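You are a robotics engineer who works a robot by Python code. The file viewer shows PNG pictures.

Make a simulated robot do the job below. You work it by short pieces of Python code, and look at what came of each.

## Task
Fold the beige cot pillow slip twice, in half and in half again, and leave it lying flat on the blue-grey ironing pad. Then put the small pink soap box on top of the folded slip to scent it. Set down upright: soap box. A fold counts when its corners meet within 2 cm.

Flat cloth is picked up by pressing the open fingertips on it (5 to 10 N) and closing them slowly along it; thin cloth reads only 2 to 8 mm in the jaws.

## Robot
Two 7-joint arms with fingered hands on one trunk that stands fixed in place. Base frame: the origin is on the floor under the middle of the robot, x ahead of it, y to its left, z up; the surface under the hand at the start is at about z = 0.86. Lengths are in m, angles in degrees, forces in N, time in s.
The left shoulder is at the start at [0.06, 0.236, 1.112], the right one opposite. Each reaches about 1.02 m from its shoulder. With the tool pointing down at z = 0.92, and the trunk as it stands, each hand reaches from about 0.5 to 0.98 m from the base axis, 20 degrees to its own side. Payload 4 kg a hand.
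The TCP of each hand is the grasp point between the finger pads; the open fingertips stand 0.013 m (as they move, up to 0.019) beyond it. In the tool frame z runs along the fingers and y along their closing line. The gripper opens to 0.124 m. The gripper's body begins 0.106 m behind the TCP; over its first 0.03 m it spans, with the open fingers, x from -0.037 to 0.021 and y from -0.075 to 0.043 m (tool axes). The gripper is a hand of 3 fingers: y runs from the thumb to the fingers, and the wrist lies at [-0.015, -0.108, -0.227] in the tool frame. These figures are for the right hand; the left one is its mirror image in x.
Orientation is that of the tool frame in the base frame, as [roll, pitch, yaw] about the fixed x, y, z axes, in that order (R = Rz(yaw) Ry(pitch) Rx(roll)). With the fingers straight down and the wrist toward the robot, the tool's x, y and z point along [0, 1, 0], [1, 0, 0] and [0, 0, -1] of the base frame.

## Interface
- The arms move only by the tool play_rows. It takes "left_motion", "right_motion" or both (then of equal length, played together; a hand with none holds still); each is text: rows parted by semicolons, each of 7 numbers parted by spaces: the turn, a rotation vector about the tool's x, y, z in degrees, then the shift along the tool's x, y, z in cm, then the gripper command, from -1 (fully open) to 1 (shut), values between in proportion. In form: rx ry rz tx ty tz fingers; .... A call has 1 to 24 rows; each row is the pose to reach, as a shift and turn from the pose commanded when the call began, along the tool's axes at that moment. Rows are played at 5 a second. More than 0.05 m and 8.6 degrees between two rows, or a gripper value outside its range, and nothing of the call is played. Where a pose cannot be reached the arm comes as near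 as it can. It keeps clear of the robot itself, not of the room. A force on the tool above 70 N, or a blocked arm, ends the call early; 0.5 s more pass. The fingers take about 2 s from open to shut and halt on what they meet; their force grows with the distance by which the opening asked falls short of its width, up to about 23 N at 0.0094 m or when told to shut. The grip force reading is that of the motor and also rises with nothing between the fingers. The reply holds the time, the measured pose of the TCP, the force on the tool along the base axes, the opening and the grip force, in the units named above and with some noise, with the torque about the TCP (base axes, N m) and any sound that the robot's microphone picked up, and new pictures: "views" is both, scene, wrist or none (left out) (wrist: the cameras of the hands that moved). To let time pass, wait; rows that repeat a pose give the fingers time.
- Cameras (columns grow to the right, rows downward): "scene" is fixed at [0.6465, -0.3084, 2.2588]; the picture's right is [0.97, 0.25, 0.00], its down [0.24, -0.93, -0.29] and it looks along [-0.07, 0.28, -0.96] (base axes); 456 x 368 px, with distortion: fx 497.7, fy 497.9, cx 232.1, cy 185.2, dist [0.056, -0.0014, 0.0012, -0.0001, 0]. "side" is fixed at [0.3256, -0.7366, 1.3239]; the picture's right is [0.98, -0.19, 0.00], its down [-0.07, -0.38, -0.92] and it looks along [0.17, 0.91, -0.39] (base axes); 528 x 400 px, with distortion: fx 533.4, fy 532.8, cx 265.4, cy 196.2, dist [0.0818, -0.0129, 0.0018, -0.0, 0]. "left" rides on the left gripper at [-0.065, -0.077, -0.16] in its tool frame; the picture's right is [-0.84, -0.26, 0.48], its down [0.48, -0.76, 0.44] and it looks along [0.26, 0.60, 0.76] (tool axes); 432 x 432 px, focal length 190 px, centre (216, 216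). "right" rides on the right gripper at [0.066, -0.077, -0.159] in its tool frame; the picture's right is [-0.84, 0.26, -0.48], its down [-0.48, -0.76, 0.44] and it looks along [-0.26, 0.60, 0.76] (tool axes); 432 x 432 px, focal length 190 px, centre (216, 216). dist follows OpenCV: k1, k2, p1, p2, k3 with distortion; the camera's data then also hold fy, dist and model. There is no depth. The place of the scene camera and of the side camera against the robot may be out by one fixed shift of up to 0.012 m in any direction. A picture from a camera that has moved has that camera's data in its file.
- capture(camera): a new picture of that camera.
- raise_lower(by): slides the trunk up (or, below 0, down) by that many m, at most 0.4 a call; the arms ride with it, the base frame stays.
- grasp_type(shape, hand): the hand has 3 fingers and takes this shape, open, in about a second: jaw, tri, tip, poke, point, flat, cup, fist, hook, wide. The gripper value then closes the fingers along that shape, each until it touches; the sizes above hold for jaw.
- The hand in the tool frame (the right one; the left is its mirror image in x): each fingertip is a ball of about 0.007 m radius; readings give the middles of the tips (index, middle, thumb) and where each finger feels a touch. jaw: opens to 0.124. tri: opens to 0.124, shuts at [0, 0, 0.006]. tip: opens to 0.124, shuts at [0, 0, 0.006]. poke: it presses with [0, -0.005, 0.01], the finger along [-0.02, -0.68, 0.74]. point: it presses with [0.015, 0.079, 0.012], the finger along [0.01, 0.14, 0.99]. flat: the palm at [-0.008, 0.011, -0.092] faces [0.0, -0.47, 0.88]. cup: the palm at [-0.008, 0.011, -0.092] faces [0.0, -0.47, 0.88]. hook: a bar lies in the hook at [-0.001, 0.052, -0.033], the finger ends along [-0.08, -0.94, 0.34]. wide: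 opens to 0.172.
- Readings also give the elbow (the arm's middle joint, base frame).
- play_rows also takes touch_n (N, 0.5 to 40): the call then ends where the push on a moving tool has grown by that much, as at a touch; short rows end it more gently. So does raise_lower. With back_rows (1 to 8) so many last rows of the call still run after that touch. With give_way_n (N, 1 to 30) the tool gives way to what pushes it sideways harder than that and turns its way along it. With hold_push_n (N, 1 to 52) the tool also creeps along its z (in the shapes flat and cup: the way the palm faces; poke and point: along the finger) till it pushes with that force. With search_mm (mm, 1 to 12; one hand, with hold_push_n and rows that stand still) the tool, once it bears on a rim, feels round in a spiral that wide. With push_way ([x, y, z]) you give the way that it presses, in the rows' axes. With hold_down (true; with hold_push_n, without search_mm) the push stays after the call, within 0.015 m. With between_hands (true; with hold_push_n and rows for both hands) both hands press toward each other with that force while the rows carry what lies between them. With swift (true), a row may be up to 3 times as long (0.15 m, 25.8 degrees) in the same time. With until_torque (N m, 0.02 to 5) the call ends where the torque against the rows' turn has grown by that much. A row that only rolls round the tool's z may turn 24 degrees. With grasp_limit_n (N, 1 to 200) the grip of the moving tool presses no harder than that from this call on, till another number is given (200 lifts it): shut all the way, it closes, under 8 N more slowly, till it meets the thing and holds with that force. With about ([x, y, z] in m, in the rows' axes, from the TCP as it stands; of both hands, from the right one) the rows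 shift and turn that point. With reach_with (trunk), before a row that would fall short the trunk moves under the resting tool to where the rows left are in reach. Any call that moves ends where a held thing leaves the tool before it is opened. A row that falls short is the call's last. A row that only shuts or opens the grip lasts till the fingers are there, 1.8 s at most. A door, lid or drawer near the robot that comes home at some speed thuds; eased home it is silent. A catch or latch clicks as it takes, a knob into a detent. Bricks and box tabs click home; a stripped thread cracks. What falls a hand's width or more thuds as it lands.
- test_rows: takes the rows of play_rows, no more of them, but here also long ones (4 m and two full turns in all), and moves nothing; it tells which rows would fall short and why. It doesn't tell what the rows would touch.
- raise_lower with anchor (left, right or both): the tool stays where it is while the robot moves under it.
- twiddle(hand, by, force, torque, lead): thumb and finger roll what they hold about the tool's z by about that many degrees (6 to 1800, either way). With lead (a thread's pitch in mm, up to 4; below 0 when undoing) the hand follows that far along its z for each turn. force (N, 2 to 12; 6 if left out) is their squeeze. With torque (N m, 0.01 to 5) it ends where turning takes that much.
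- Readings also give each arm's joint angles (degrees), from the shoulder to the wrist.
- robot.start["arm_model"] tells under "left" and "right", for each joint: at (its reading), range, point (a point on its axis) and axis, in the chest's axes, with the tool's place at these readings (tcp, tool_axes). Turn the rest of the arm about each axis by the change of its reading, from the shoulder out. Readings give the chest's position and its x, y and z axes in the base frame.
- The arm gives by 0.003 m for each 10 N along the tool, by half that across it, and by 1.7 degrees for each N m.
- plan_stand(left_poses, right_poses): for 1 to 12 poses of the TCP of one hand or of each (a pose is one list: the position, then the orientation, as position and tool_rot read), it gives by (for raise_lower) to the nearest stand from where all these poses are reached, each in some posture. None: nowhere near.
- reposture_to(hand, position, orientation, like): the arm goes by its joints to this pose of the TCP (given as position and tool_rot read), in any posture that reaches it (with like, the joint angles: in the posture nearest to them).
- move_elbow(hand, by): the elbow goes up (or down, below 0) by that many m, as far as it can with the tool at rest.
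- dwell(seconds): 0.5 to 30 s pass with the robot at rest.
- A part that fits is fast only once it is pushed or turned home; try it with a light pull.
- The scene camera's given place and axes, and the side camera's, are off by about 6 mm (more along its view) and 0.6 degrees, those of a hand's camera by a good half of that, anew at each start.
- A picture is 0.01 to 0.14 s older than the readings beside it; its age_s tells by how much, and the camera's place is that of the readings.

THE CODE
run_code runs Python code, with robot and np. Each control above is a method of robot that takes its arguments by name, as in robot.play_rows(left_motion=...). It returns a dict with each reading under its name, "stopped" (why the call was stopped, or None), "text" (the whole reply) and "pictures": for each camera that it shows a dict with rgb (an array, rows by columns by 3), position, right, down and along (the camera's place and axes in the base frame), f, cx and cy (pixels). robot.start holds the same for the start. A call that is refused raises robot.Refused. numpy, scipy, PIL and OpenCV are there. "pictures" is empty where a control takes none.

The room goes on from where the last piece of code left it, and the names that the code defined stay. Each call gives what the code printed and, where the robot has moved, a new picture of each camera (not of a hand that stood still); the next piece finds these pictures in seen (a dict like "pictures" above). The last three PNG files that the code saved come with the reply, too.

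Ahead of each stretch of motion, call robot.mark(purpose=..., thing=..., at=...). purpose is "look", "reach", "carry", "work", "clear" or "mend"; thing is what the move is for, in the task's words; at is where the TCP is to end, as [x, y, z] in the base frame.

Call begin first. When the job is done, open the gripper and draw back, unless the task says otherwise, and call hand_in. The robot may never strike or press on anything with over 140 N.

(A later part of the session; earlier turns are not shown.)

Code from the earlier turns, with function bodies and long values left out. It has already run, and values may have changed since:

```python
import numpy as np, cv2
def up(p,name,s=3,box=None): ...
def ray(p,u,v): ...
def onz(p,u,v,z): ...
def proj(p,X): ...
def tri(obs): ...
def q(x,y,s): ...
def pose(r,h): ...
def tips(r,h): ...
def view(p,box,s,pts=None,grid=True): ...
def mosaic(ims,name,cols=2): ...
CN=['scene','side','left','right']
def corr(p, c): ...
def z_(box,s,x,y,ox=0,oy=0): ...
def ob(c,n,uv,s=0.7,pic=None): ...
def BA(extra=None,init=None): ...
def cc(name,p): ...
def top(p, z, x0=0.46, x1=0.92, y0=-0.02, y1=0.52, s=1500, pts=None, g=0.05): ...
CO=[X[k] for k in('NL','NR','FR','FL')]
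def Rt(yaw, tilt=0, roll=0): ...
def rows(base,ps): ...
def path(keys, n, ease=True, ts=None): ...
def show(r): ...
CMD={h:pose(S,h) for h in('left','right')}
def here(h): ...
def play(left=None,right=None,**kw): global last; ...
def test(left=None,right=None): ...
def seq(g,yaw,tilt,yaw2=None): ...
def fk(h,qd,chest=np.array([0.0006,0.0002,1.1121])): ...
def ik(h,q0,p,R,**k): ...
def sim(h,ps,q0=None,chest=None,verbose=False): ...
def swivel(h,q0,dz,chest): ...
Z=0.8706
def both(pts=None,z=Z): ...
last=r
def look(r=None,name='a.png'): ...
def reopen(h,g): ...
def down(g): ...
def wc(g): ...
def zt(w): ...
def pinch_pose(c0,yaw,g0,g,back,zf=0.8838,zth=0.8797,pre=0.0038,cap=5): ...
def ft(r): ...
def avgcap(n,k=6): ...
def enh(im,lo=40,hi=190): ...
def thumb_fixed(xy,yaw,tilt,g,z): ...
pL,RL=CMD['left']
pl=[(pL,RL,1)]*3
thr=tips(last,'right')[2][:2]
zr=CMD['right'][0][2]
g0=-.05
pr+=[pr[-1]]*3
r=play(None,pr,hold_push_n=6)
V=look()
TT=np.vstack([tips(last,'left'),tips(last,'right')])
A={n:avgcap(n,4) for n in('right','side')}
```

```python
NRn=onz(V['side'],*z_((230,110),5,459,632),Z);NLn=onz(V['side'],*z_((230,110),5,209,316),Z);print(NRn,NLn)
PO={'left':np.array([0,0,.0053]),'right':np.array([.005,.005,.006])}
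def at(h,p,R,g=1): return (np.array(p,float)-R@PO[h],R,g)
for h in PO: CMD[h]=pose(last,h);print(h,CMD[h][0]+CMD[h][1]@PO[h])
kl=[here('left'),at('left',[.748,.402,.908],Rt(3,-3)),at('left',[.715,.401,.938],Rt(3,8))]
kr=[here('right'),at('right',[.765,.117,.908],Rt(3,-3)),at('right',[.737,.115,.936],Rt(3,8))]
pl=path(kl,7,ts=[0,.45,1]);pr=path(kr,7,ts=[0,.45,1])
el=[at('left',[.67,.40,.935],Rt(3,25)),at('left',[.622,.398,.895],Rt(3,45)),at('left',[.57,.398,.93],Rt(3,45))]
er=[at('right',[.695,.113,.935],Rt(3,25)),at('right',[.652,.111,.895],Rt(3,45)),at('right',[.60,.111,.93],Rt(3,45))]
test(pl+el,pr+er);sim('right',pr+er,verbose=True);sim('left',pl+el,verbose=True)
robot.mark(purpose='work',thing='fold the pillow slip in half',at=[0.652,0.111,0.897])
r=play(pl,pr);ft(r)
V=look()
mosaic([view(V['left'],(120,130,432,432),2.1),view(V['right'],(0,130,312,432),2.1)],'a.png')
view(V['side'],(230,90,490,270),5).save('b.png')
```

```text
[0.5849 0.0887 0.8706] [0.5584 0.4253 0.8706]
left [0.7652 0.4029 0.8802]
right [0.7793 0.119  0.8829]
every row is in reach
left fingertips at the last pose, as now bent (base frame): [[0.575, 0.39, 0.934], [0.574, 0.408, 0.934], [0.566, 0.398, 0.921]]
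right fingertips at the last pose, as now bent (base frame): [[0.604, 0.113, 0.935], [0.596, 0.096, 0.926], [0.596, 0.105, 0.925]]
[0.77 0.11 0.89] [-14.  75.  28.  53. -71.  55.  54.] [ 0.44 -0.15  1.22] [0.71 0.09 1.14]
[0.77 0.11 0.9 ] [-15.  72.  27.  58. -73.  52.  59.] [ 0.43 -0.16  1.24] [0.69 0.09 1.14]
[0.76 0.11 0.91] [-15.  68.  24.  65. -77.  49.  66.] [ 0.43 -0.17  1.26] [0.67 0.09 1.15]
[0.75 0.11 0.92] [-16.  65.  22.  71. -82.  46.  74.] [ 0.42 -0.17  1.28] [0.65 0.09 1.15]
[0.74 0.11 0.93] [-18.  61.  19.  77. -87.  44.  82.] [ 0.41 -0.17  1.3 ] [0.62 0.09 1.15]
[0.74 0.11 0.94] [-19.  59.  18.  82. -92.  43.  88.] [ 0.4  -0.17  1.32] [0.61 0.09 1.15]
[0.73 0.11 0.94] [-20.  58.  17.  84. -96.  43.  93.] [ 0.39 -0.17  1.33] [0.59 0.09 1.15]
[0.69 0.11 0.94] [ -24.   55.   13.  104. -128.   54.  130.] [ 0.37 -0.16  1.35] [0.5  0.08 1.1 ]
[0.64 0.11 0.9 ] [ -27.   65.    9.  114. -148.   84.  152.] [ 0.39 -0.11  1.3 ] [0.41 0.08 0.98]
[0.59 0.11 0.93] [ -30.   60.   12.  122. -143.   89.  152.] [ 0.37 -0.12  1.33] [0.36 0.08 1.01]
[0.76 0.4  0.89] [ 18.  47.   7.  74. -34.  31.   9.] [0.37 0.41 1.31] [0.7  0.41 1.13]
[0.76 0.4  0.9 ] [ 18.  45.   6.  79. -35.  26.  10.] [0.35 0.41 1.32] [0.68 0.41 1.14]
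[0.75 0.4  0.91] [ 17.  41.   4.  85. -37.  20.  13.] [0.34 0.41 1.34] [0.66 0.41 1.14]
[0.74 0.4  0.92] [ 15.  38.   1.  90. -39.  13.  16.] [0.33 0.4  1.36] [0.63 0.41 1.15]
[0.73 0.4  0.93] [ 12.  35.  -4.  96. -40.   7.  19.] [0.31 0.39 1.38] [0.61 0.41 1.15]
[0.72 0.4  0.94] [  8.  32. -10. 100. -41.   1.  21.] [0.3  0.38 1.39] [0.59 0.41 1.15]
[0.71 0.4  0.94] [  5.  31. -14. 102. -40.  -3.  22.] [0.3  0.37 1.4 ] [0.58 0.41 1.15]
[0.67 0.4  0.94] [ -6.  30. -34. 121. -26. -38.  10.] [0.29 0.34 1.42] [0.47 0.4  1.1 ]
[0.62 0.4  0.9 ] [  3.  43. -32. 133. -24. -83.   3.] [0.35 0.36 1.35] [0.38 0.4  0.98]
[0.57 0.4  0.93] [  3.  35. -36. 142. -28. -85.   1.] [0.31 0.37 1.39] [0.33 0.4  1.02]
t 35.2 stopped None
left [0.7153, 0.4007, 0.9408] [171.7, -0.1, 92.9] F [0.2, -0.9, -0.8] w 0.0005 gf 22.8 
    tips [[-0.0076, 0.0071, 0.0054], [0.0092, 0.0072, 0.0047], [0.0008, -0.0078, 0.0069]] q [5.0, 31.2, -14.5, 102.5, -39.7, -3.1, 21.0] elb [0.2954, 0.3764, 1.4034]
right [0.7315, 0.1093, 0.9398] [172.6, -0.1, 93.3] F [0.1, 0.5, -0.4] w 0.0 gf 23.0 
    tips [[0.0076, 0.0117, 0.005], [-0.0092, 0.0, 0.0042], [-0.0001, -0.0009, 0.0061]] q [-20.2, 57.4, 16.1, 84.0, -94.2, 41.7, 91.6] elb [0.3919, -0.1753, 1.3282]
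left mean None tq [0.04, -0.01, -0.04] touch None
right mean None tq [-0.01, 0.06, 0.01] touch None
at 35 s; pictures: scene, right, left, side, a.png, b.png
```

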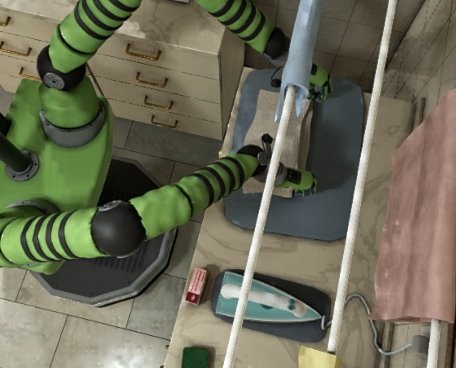

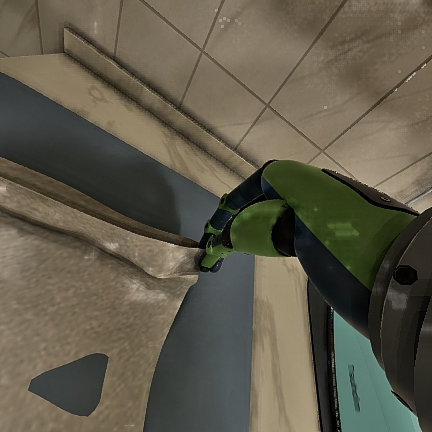

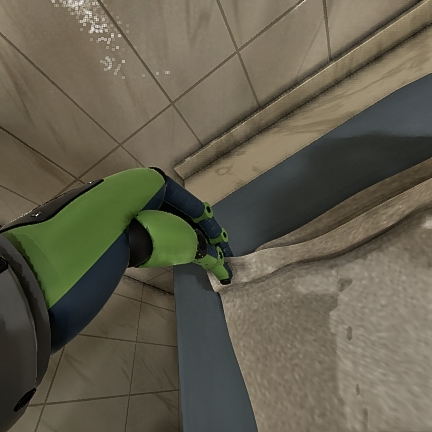

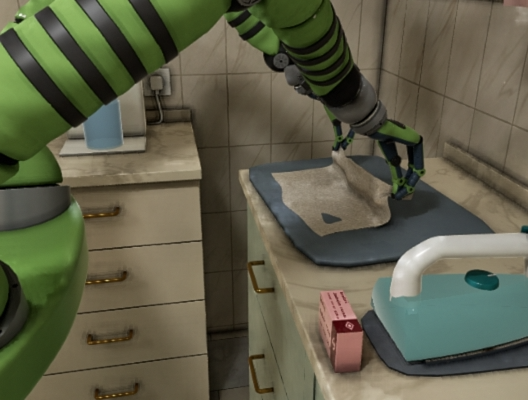

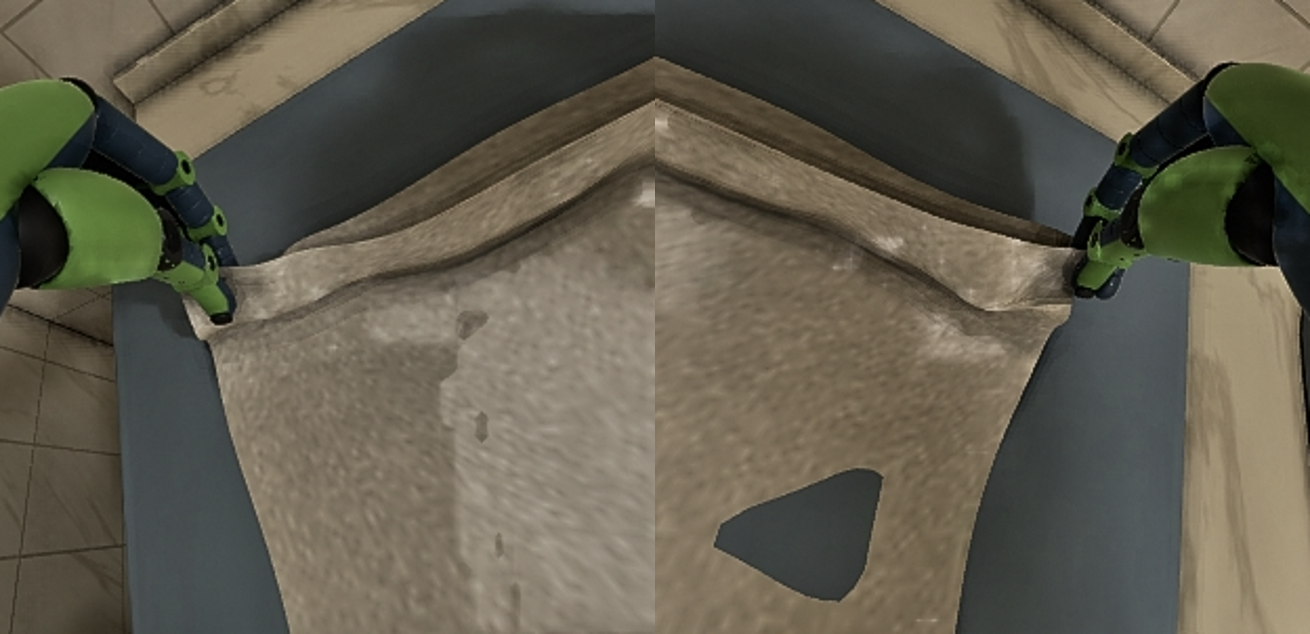

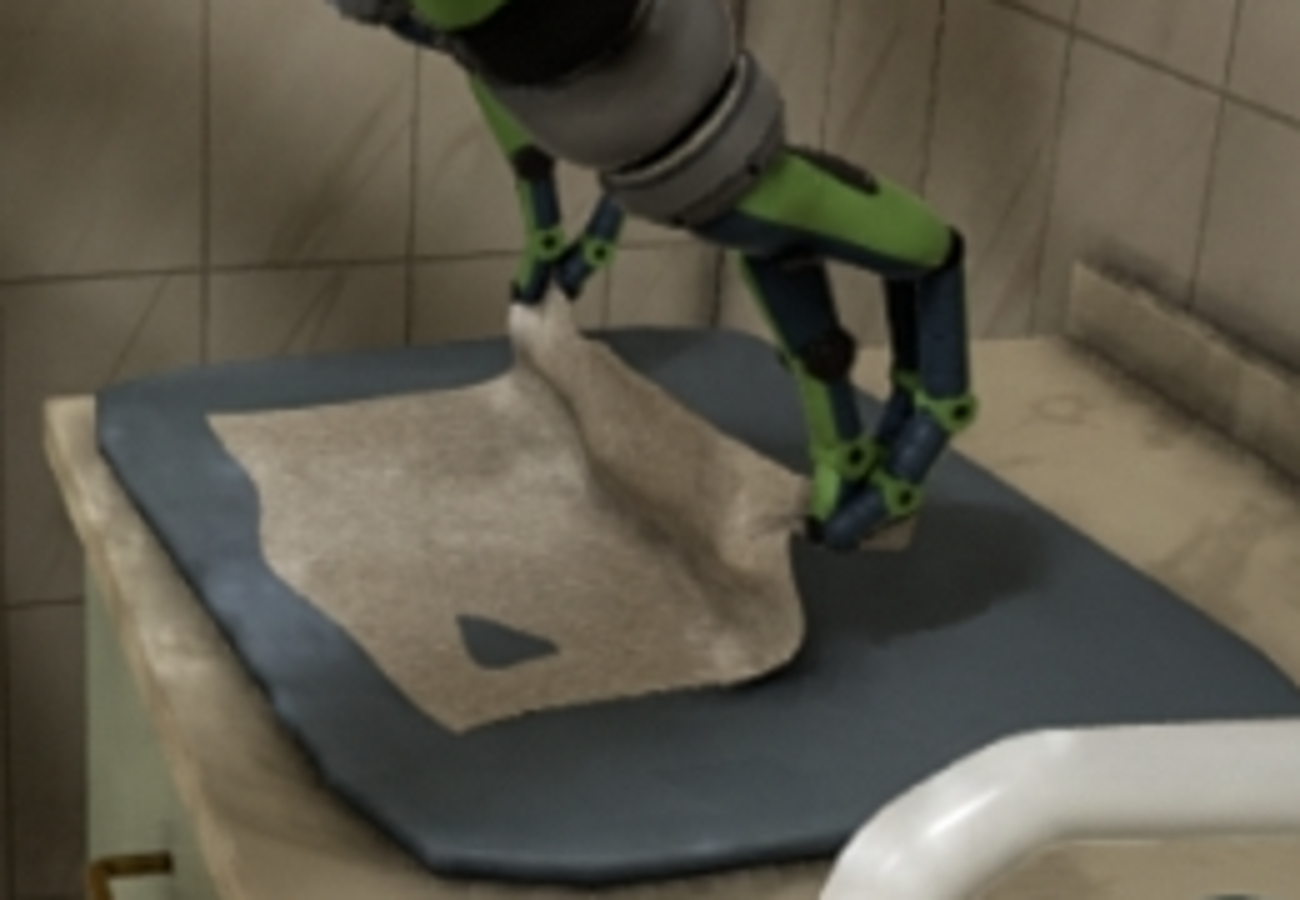

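```python
kl=[here('left'),at('left',[.67,.40,.935],Rt(3,25)),at('left',[.624,.398,.899],Rt(3,44))]
kr=[here('right'),at('right',[.697,.113,.935],Rt(3,25)),at('right',[.654,.111,.899],Rt(3,44))]
pl=path(kl,9,ts=[0,.45,1]);pr=path(kr,9,ts=[0,.45,1])
r=play(pl,pr);ft(r)
V=look()
mosaic([view(V['left'],(120,130,432,432),2.1),view(V['right'],(0,130,312,432),2.1)],'a.png')
view(V['side'],(230,110,450,270),6).save('b.png')
TT=np.vstack([tips(last,'left'),tips(last,'right')]);print(TT)
mosaic([top(V['left'],Z,.52,.78,.24,.48,2800,list(TT),.02),top(V['right'],Z,.52,.78,.04,.28,2800,list(TT),.02)],'c.png')
```

```text
t 37.7 stopped None
left [0.6214, 0.3982, 0.9022] [136.0, 0.2, 92.8] F [-0.3, -2.0, -0.3] w 0.0005 gf 22.6 
    tips [[-0.0076, 0.0071, 0.0054], [0.0092, 0.0072, 0.0047], [0.0008, -0.0078, 0.0069]] q [1.4, 41.5, -33.6, 132.5, -23.5, -80.8, 4.2] elb [0.3454, 0.3578, 1.3605]
right [0.645, 0.1064, 0.8982] [136.5, -0.1, 93.0] F [0.5, 0.9, 0.1] w 0.0 gf 23.5 
    tips [[0.0076, 0.0117, 0.005], [-0.0092, 0.0, 0.0042], [0.0001, -0.0001, 0.0057]] q [-28.1, 63.3, 8.3, 114.0, -146.7, 81.8, 151.9] elb [0.3869, -0.114, 1.3106]
left mean None tq [-0.03, 0.0, -0.02] touch None
right mean None tq [0.05, 0.04, 0.04] touch None
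[[0.6306 0.391  0.9033]
 [0.6294 0.4078 0.9038]
 [0.6205 0.3989 0.8918]
 [0.6565 0.1146 0.9026]
 [0.6484 0.0974 0.8951]
 [0.6488 0.1067 0.894 ]]
at 38 s; pictures: scene, right, left, side, a.png, b.png, c.png
```

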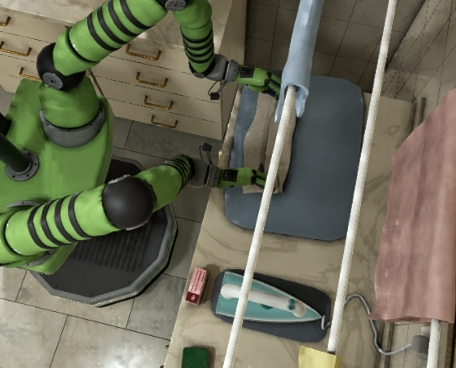

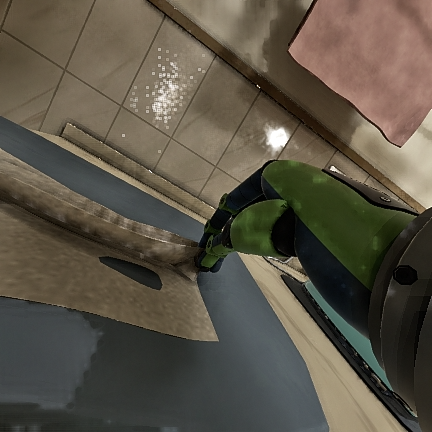

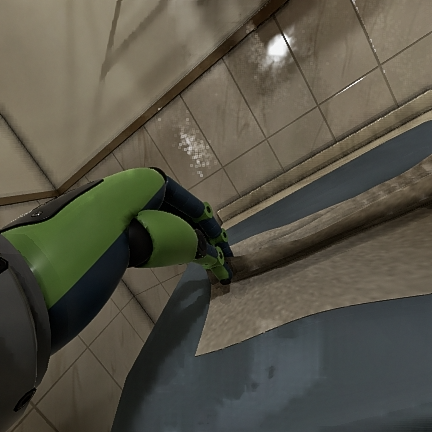

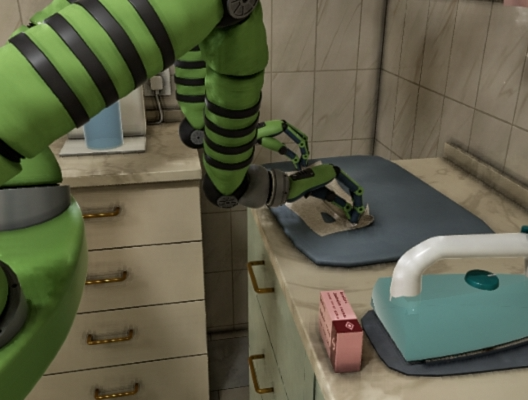

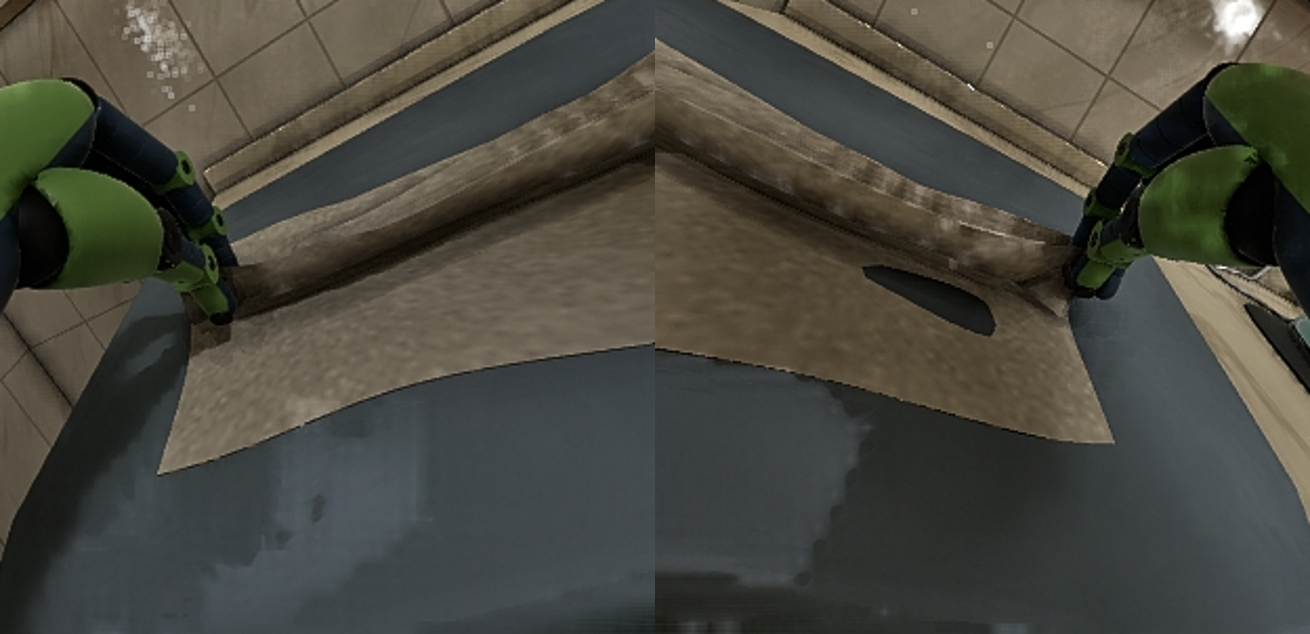

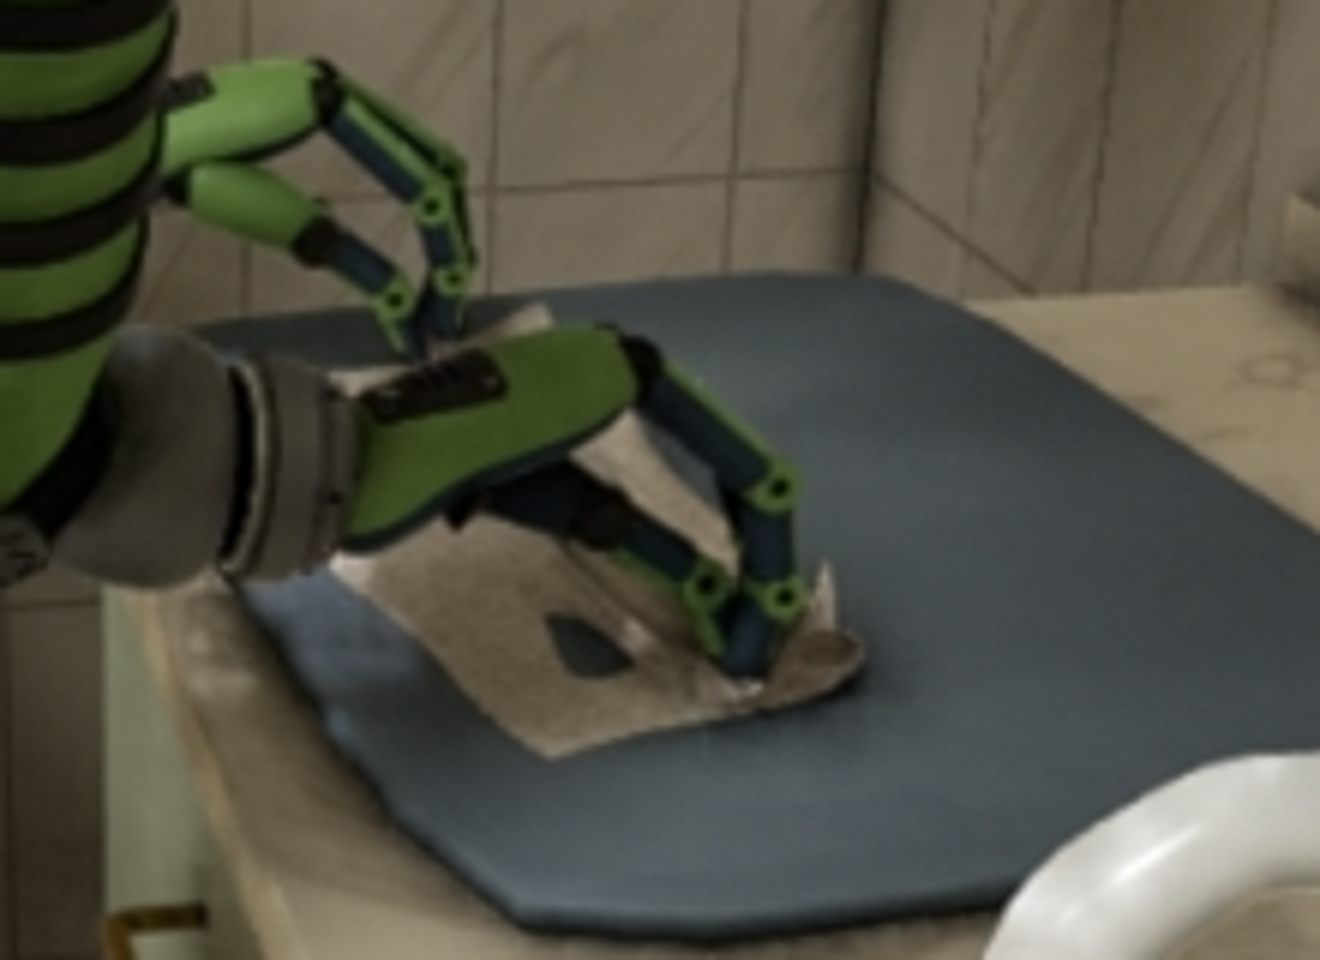

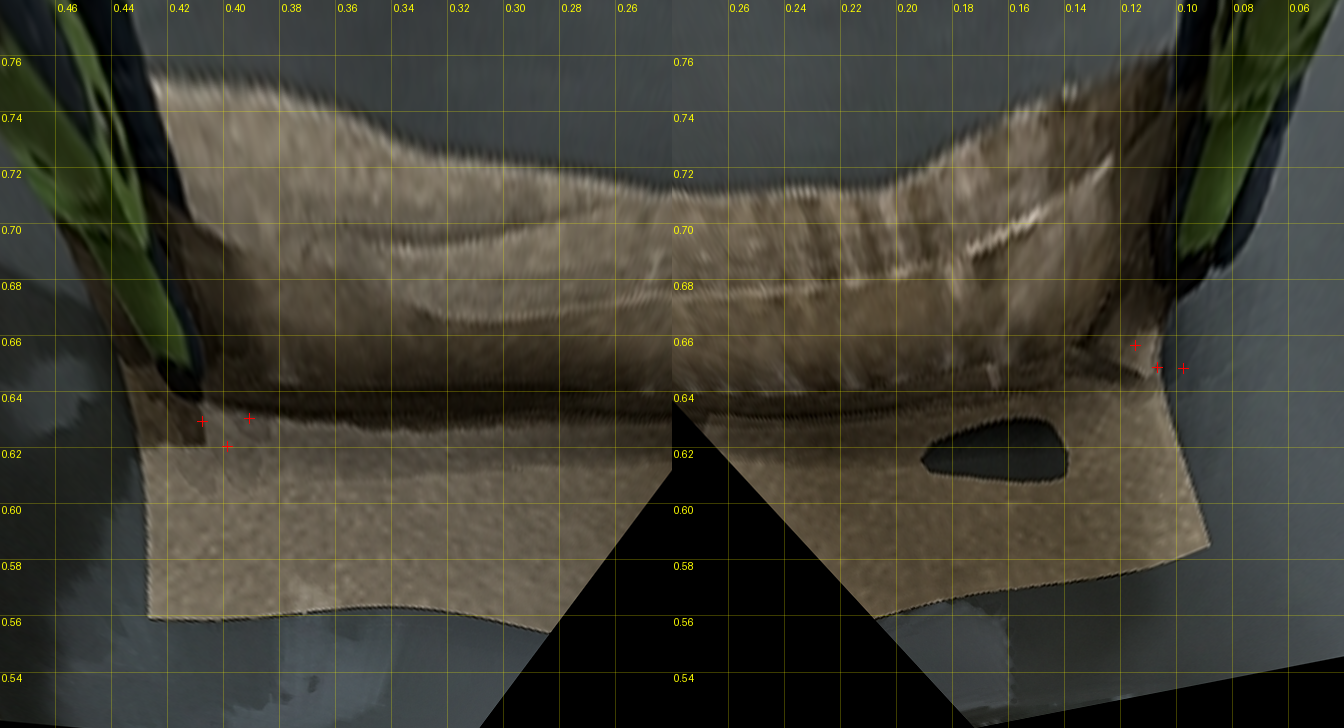

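```python
def ony(p,u,v,y):
    o,d=ray(p,u,v);return o+d*(y-o[1])/d[1]
A={n:avgcap(n,4) for n in CN}
for y in(.09,.10,.11,.12): print('Rtip',ony(A['side'],*z_((230,110),6,826,562),y),'loop',ony(A['side'],*z_((230,110),6,866,655),y))
for y in(.41,.425): print('Ltip',ony(A['side'],*z_((230,110),6,543,305),y))
enh(view(A['side'],(315,190,395,245),15,TT[3:]),0,170).save('a.png')
enh(top(A['scene'],.89,.52,.76,.04,.48,3000,list(TT),.02),10,190).save('b.png')
mosaic([enh(view(A['left'],(190,215,290,315),6.5),10,170),enh(view(A['right'],(140,205,240,305),6.5),10,170)],'c.png')
```

```text
Rtip [0.6682 0.09   0.9284] loop [0.6833 0.09   0.8961]
Rtip [0.6723 0.1    0.9237] loop [0.6876 0.1    0.8911]
Rtip [0.6764 0.11   0.919 ] loop [0.6919 0.11   0.886 ]
Rtip [0.6804 0.12   0.9143] loop [0.6962 0.12   0.8809]
Ltip [0.6728 0.41   0.8996]
Ltip [0.6773 0.425  0.8941]
at 38 s; pictures: a.png, b.png, c.png
```

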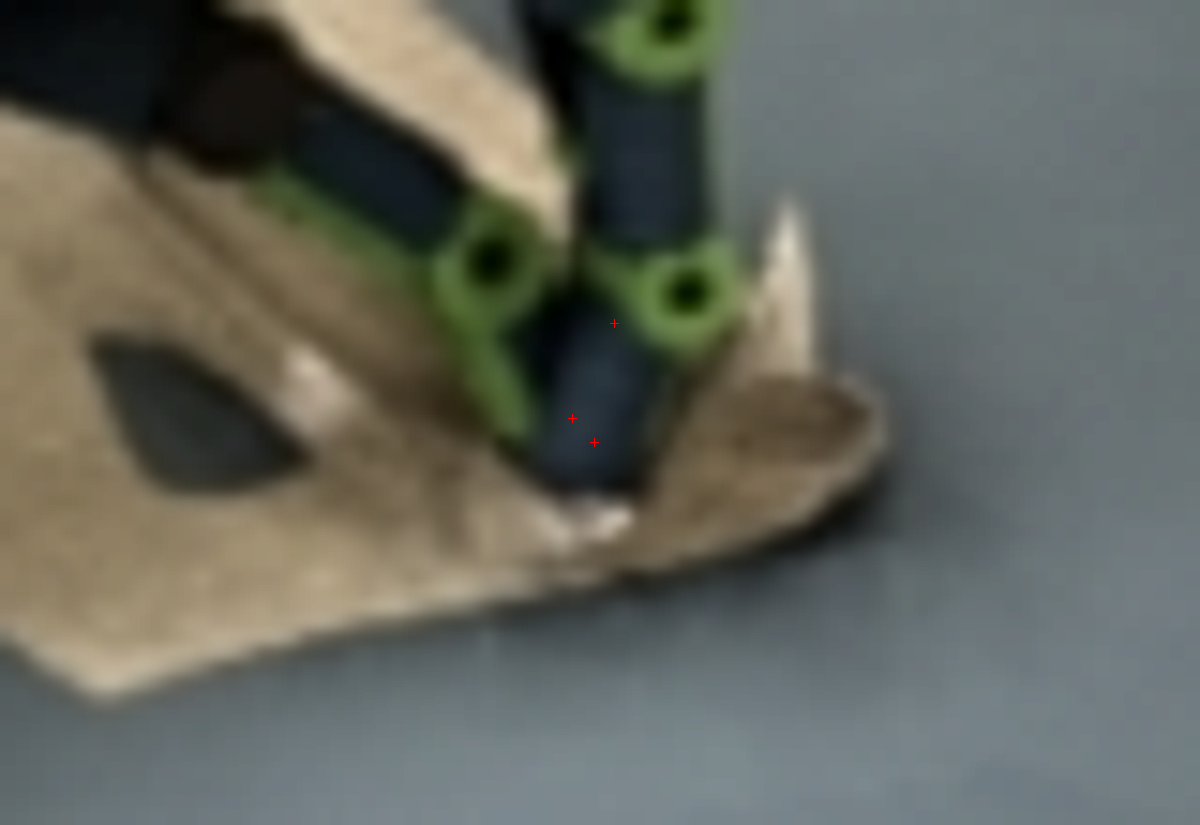

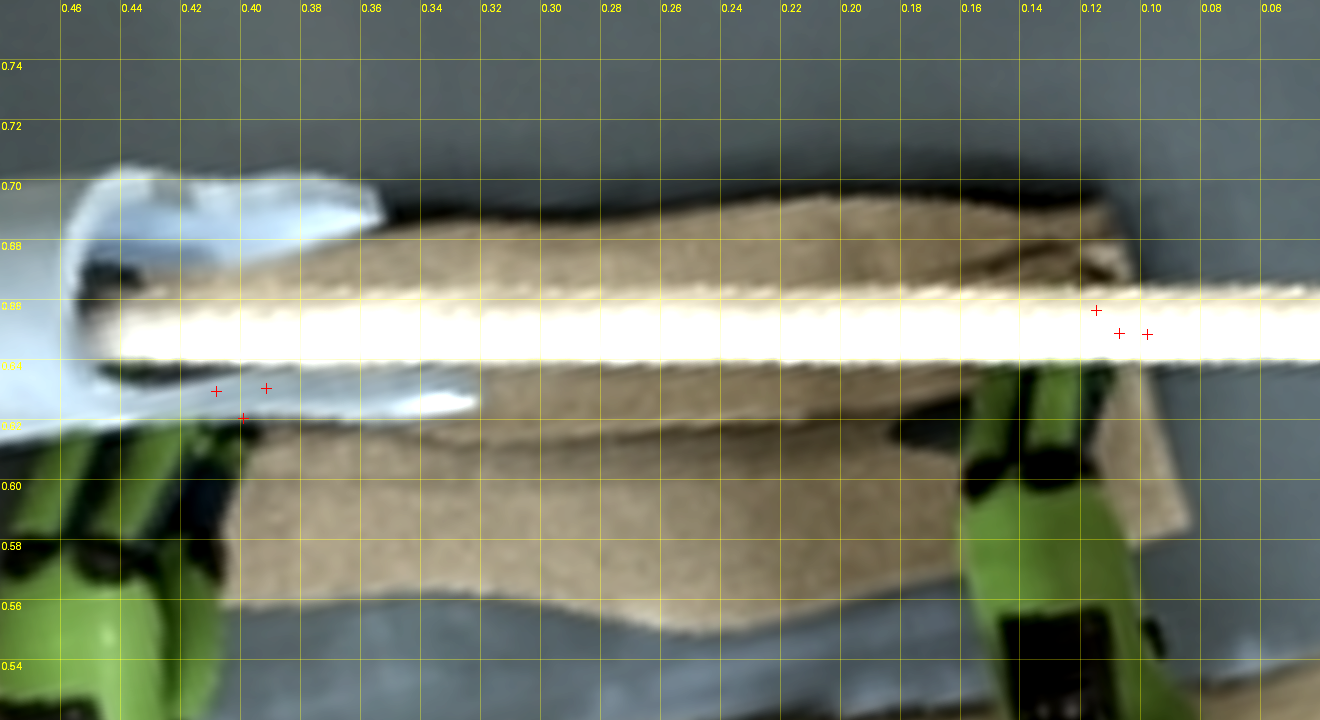

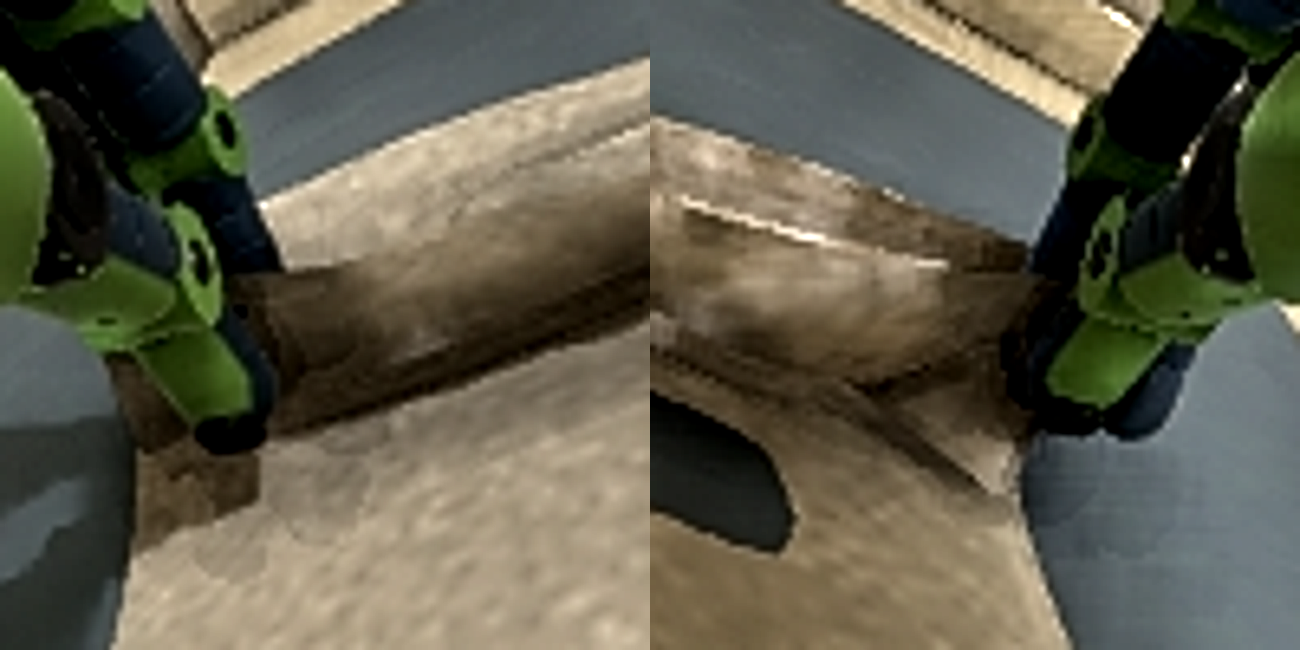

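```python
kl=[here('left'),at('left',[.648,.398,.901],Rt(3,56))]
kr=[here('right'),at('right',[.688,.110,.901],Rt(3,56))]
pl=path(kl,6);pr=path(kr,6)
test(pl+[at('left',[.56,.398,.94],Rt(3,50))],pr+[at('right',[.60,.11,.94],Rt(3,50))])
robot.mark(purpose='work',thing='fold the pillow slip in half: set the crease',at=[0.68,0.106,0.90])
r=play(pl,pr);ft(r)
A={n:avgcap(n,3) for n in CN};V=A
TT=np.vstack([tips(last,'left'),tips(last,'right')]);print(TT)
enh(view(A['side'],(270,130,420,250),8),0,190).save('a.png')
enh(top(A['scene'],.885,.52,.76,.04,.48,3000,list(TT),.02),10,190).save('b.png')
mosaic([view(V['left'],(120,130,432,432),2.1),view(V['right'],(0,130,312,432),2.1)],'c.png')
```

```text
every row is in reach
left fingertips at the last pose, as now bent (base frame): [[0.565, 0.391, 0.944], [0.563, 0.408, 0.945], [0.557, 0.4, 0.931]]
right fingertips at the last pose, as now bent (base frame): [[0.604, 0.112, 0.945], [0.597, 0.095, 0.936], [0.597, 0.104, 0.935]]
t 39.6 stopped None
left [0.6445, 0.3976, 0.9028] [124.1, 0.3, 92.7] F [-0.1, -2.8, 1.2] w 0.0002 gf 23.4 
    tips [[-0.0076, 0.0071, 0.0054], [0.0092, 0.0072, 0.0047], [0.0016, -0.0071, 0.0064]] q [5.9, 49.1, -29.7, 128.0, -21.5, -96.2, 3.1] elb [0.3785, 0.365, 1.3142]
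right [0.6789, 0.1044, 0.8988] [124.4, -0.1, 93.0] F [-0.9, 3.0, 0.8] w 0.0 gf 22.6 
    tips [[0.0076, 0.0117, 0.005], [-0.0092, 0.0, 0.0042], [0.0001, -0.0001, 0.0057]] q [-28.5, 69.7, 3.9, 108.6, -154.0, 91.6, 156.1] elb [0.3974, -0.0945, 1.2726]
left mean None tq [-0.06, 0.02, -0.06] touch None
right mean None tq [-0.01, 0.03, 0.05] touch None
[[0.6533 0.3904 0.9057]
 [0.652  0.4072 0.9061]
 [0.6457 0.3992 0.8933]
 [0.6892 0.1125 0.9056]
 [0.6828 0.0954 0.8964]
 [0.6835 0.1047 0.8955]]
at 40 s; pictures: scene, right, left, side, a.png, b.png, c.png
```

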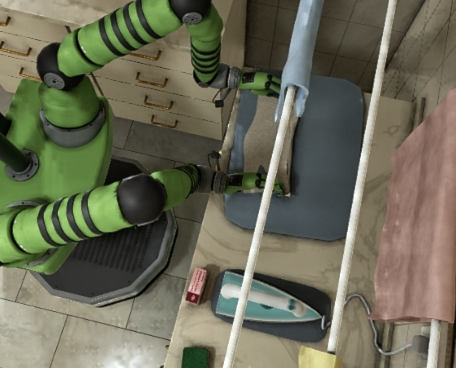

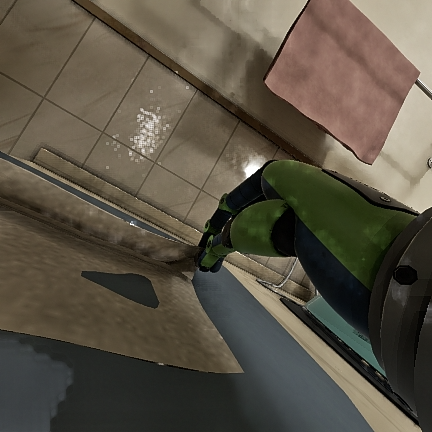

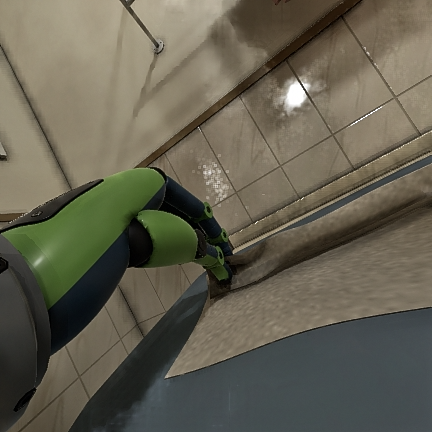

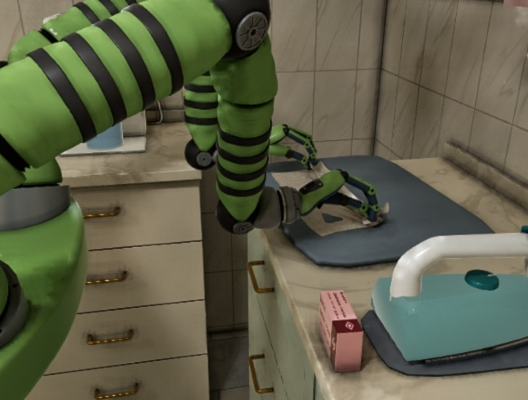

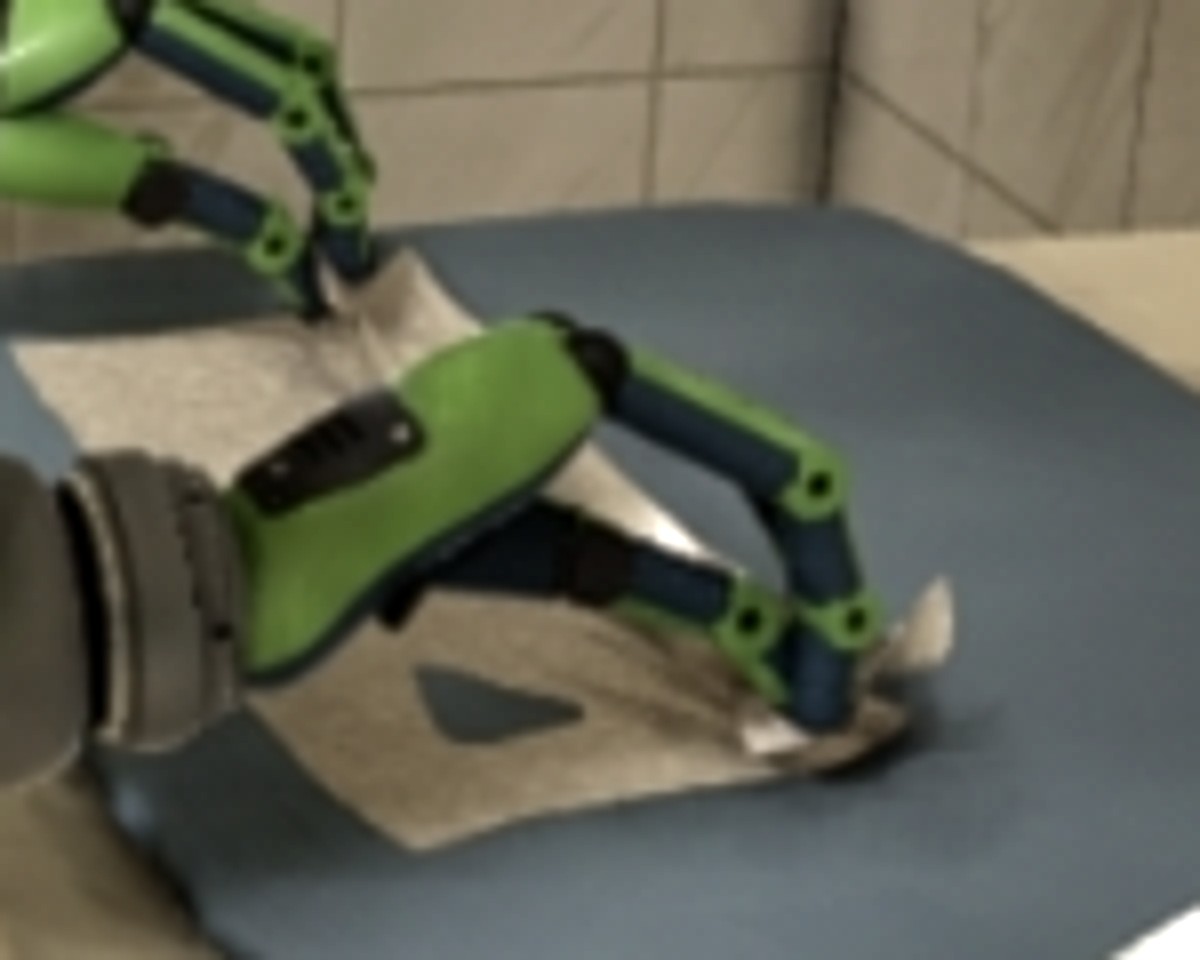

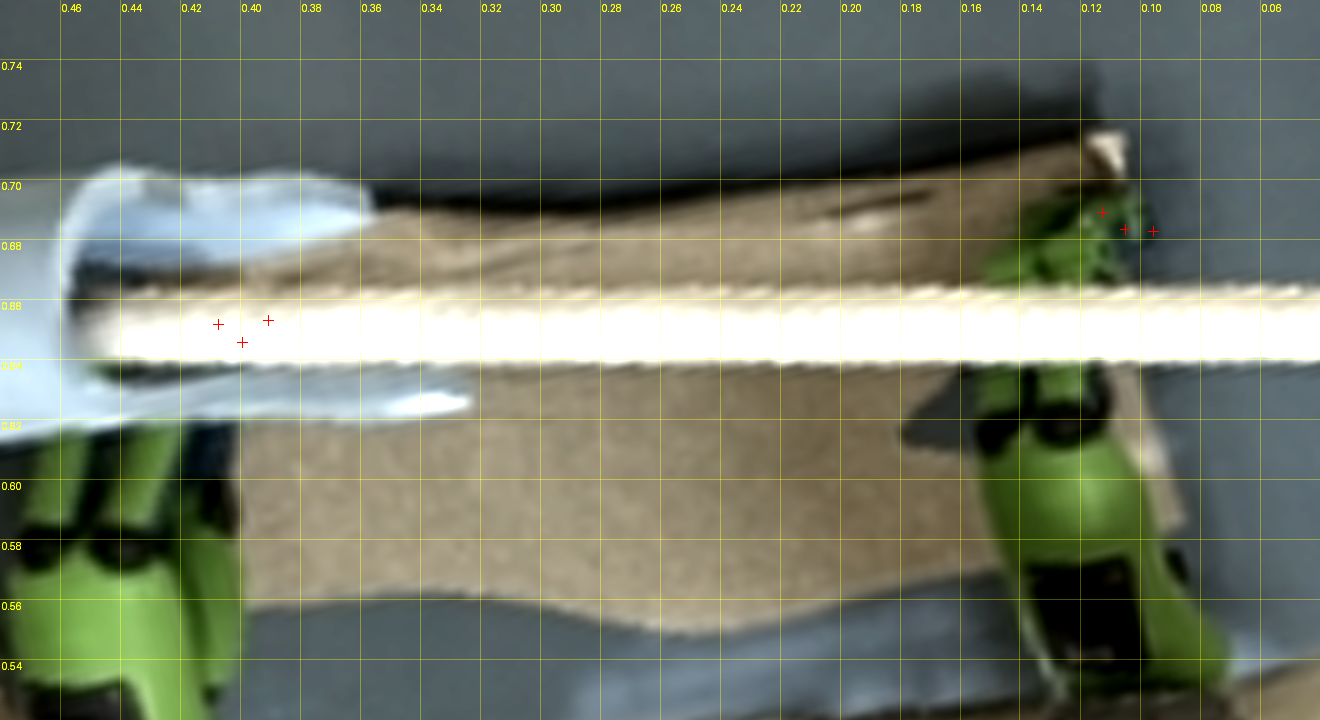

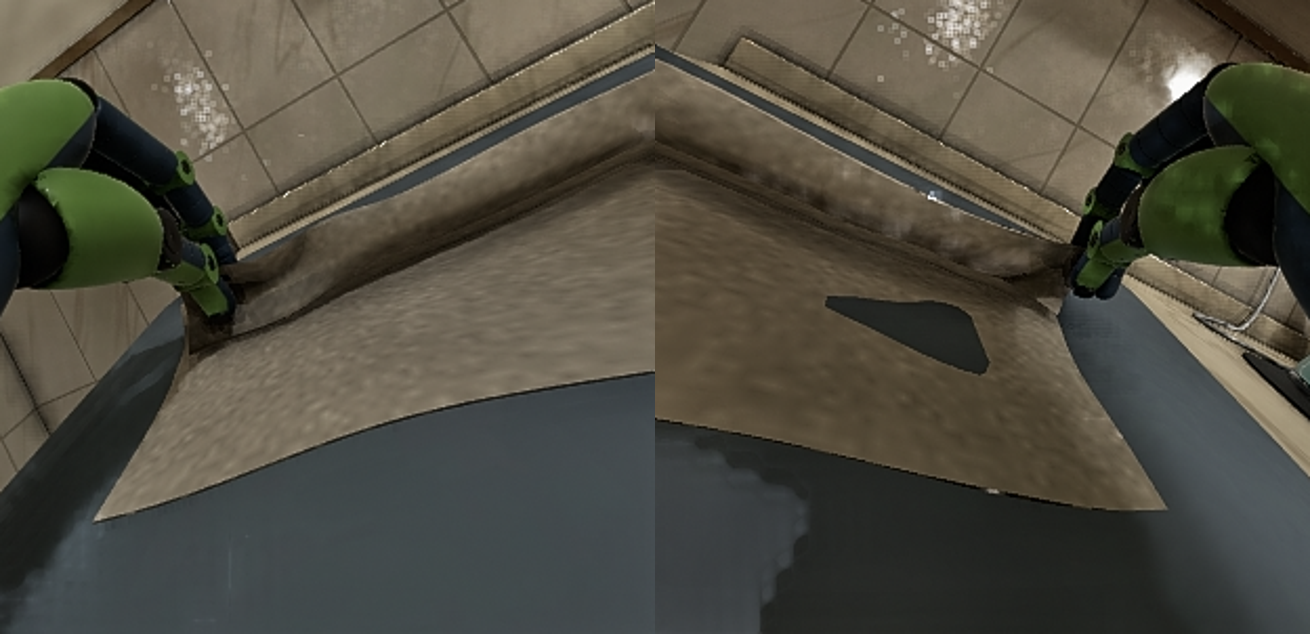

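```python
def fing(F,yaw,tilt,g):
    R=Rt(yaw,tilt);return (np.array(F,float)-R@np.array([0,wc(g)/2,.005]),R,g)
robot.mark(purpose='clear',thing='let go of the pillow slip and roll its edge out',at=[0.655,0.104,0.897])
def rel(F0):
    o=[]
    for t,w,dx,z in zip([50,42.5,35,27.5,20,13,8],[.0185,.022,.0255,.030,.037,.046,.054],[1,2,4,6,8,9,10],[.9055,.9045,.903,.9015,.900,.8985,.8975]):
        o.append(fing([F0[0]-dx/1000,F0[1],z],3,t,1-(w-.0145)/.062))
    return o
pl=rel([.6527,.399]);pr=rel([.688,.105])
r=play(pl,pr);ft(r)
A={n:avgcap(n,3) for n in CN};V=A
TT=np.vstack([tips(last,'left'),tips(last,'right')]);print(TT)
enh(view(A['side'],(270,130,420,250),8),0,190).save('a.png')
enh(top(A['scene'],.88,.52,.76,.04,.48,3000,list(TT),.02),10,190).save('b.png')
mosaic([view(V['left'],(120,130,432,432),2.1),view(V['right'],(0,130,312,432),2.1)],'c.png')
```

```text
t 41.5 stopped None
left [0.6156, 0.398, 0.8978] [172.0, 0.0, 92.7] F [0.2, 0.8, -0.5] w 0.04 gf 0.2 
    tips [[-0.0081, 0.0267, 0.0049], [0.0095, 0.0269, 0.005], [-0.0003, -0.0275, 0.0085]] q [-5.1, 28.8, -31.5, 120.9, -34.1, -19.9, 15.6] elb [0.2795, 0.3492, 1.4232]
right [0.65, 0.102, 0.8979] [172.4, -0.1, 93.2] F [0.4, 0.3, -0.2] w 0.0399 gf 0.0 
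    tips [[0.0074, 0.0272, 0.0048], [-0.0095, 0.027, 0.0046], [-0.0001, -0.0279, 0.0079]] q [-22.9, 54.2, 13.4, 100.9, -107.2, 43.3, 113.0] elb [0.3731, -0.1703, 1.3518]
left mean None tq [-0.04, 0.03, 0.0] touch None
right mean None tq [0.0, 0.02, -0.03] touch None
[[0.6431 0.3912 0.8967]
 [0.6425 0.4088 0.8966]
 [0.5896 0.3965 0.8856]
 [0.6771 0.1109 0.8968]
 [0.6779 0.094  0.8969]
 [0.6234 0.1004 0.8864]]
at 41 s; pictures: scene, right, left, side, a.png, b.png, c.png
```

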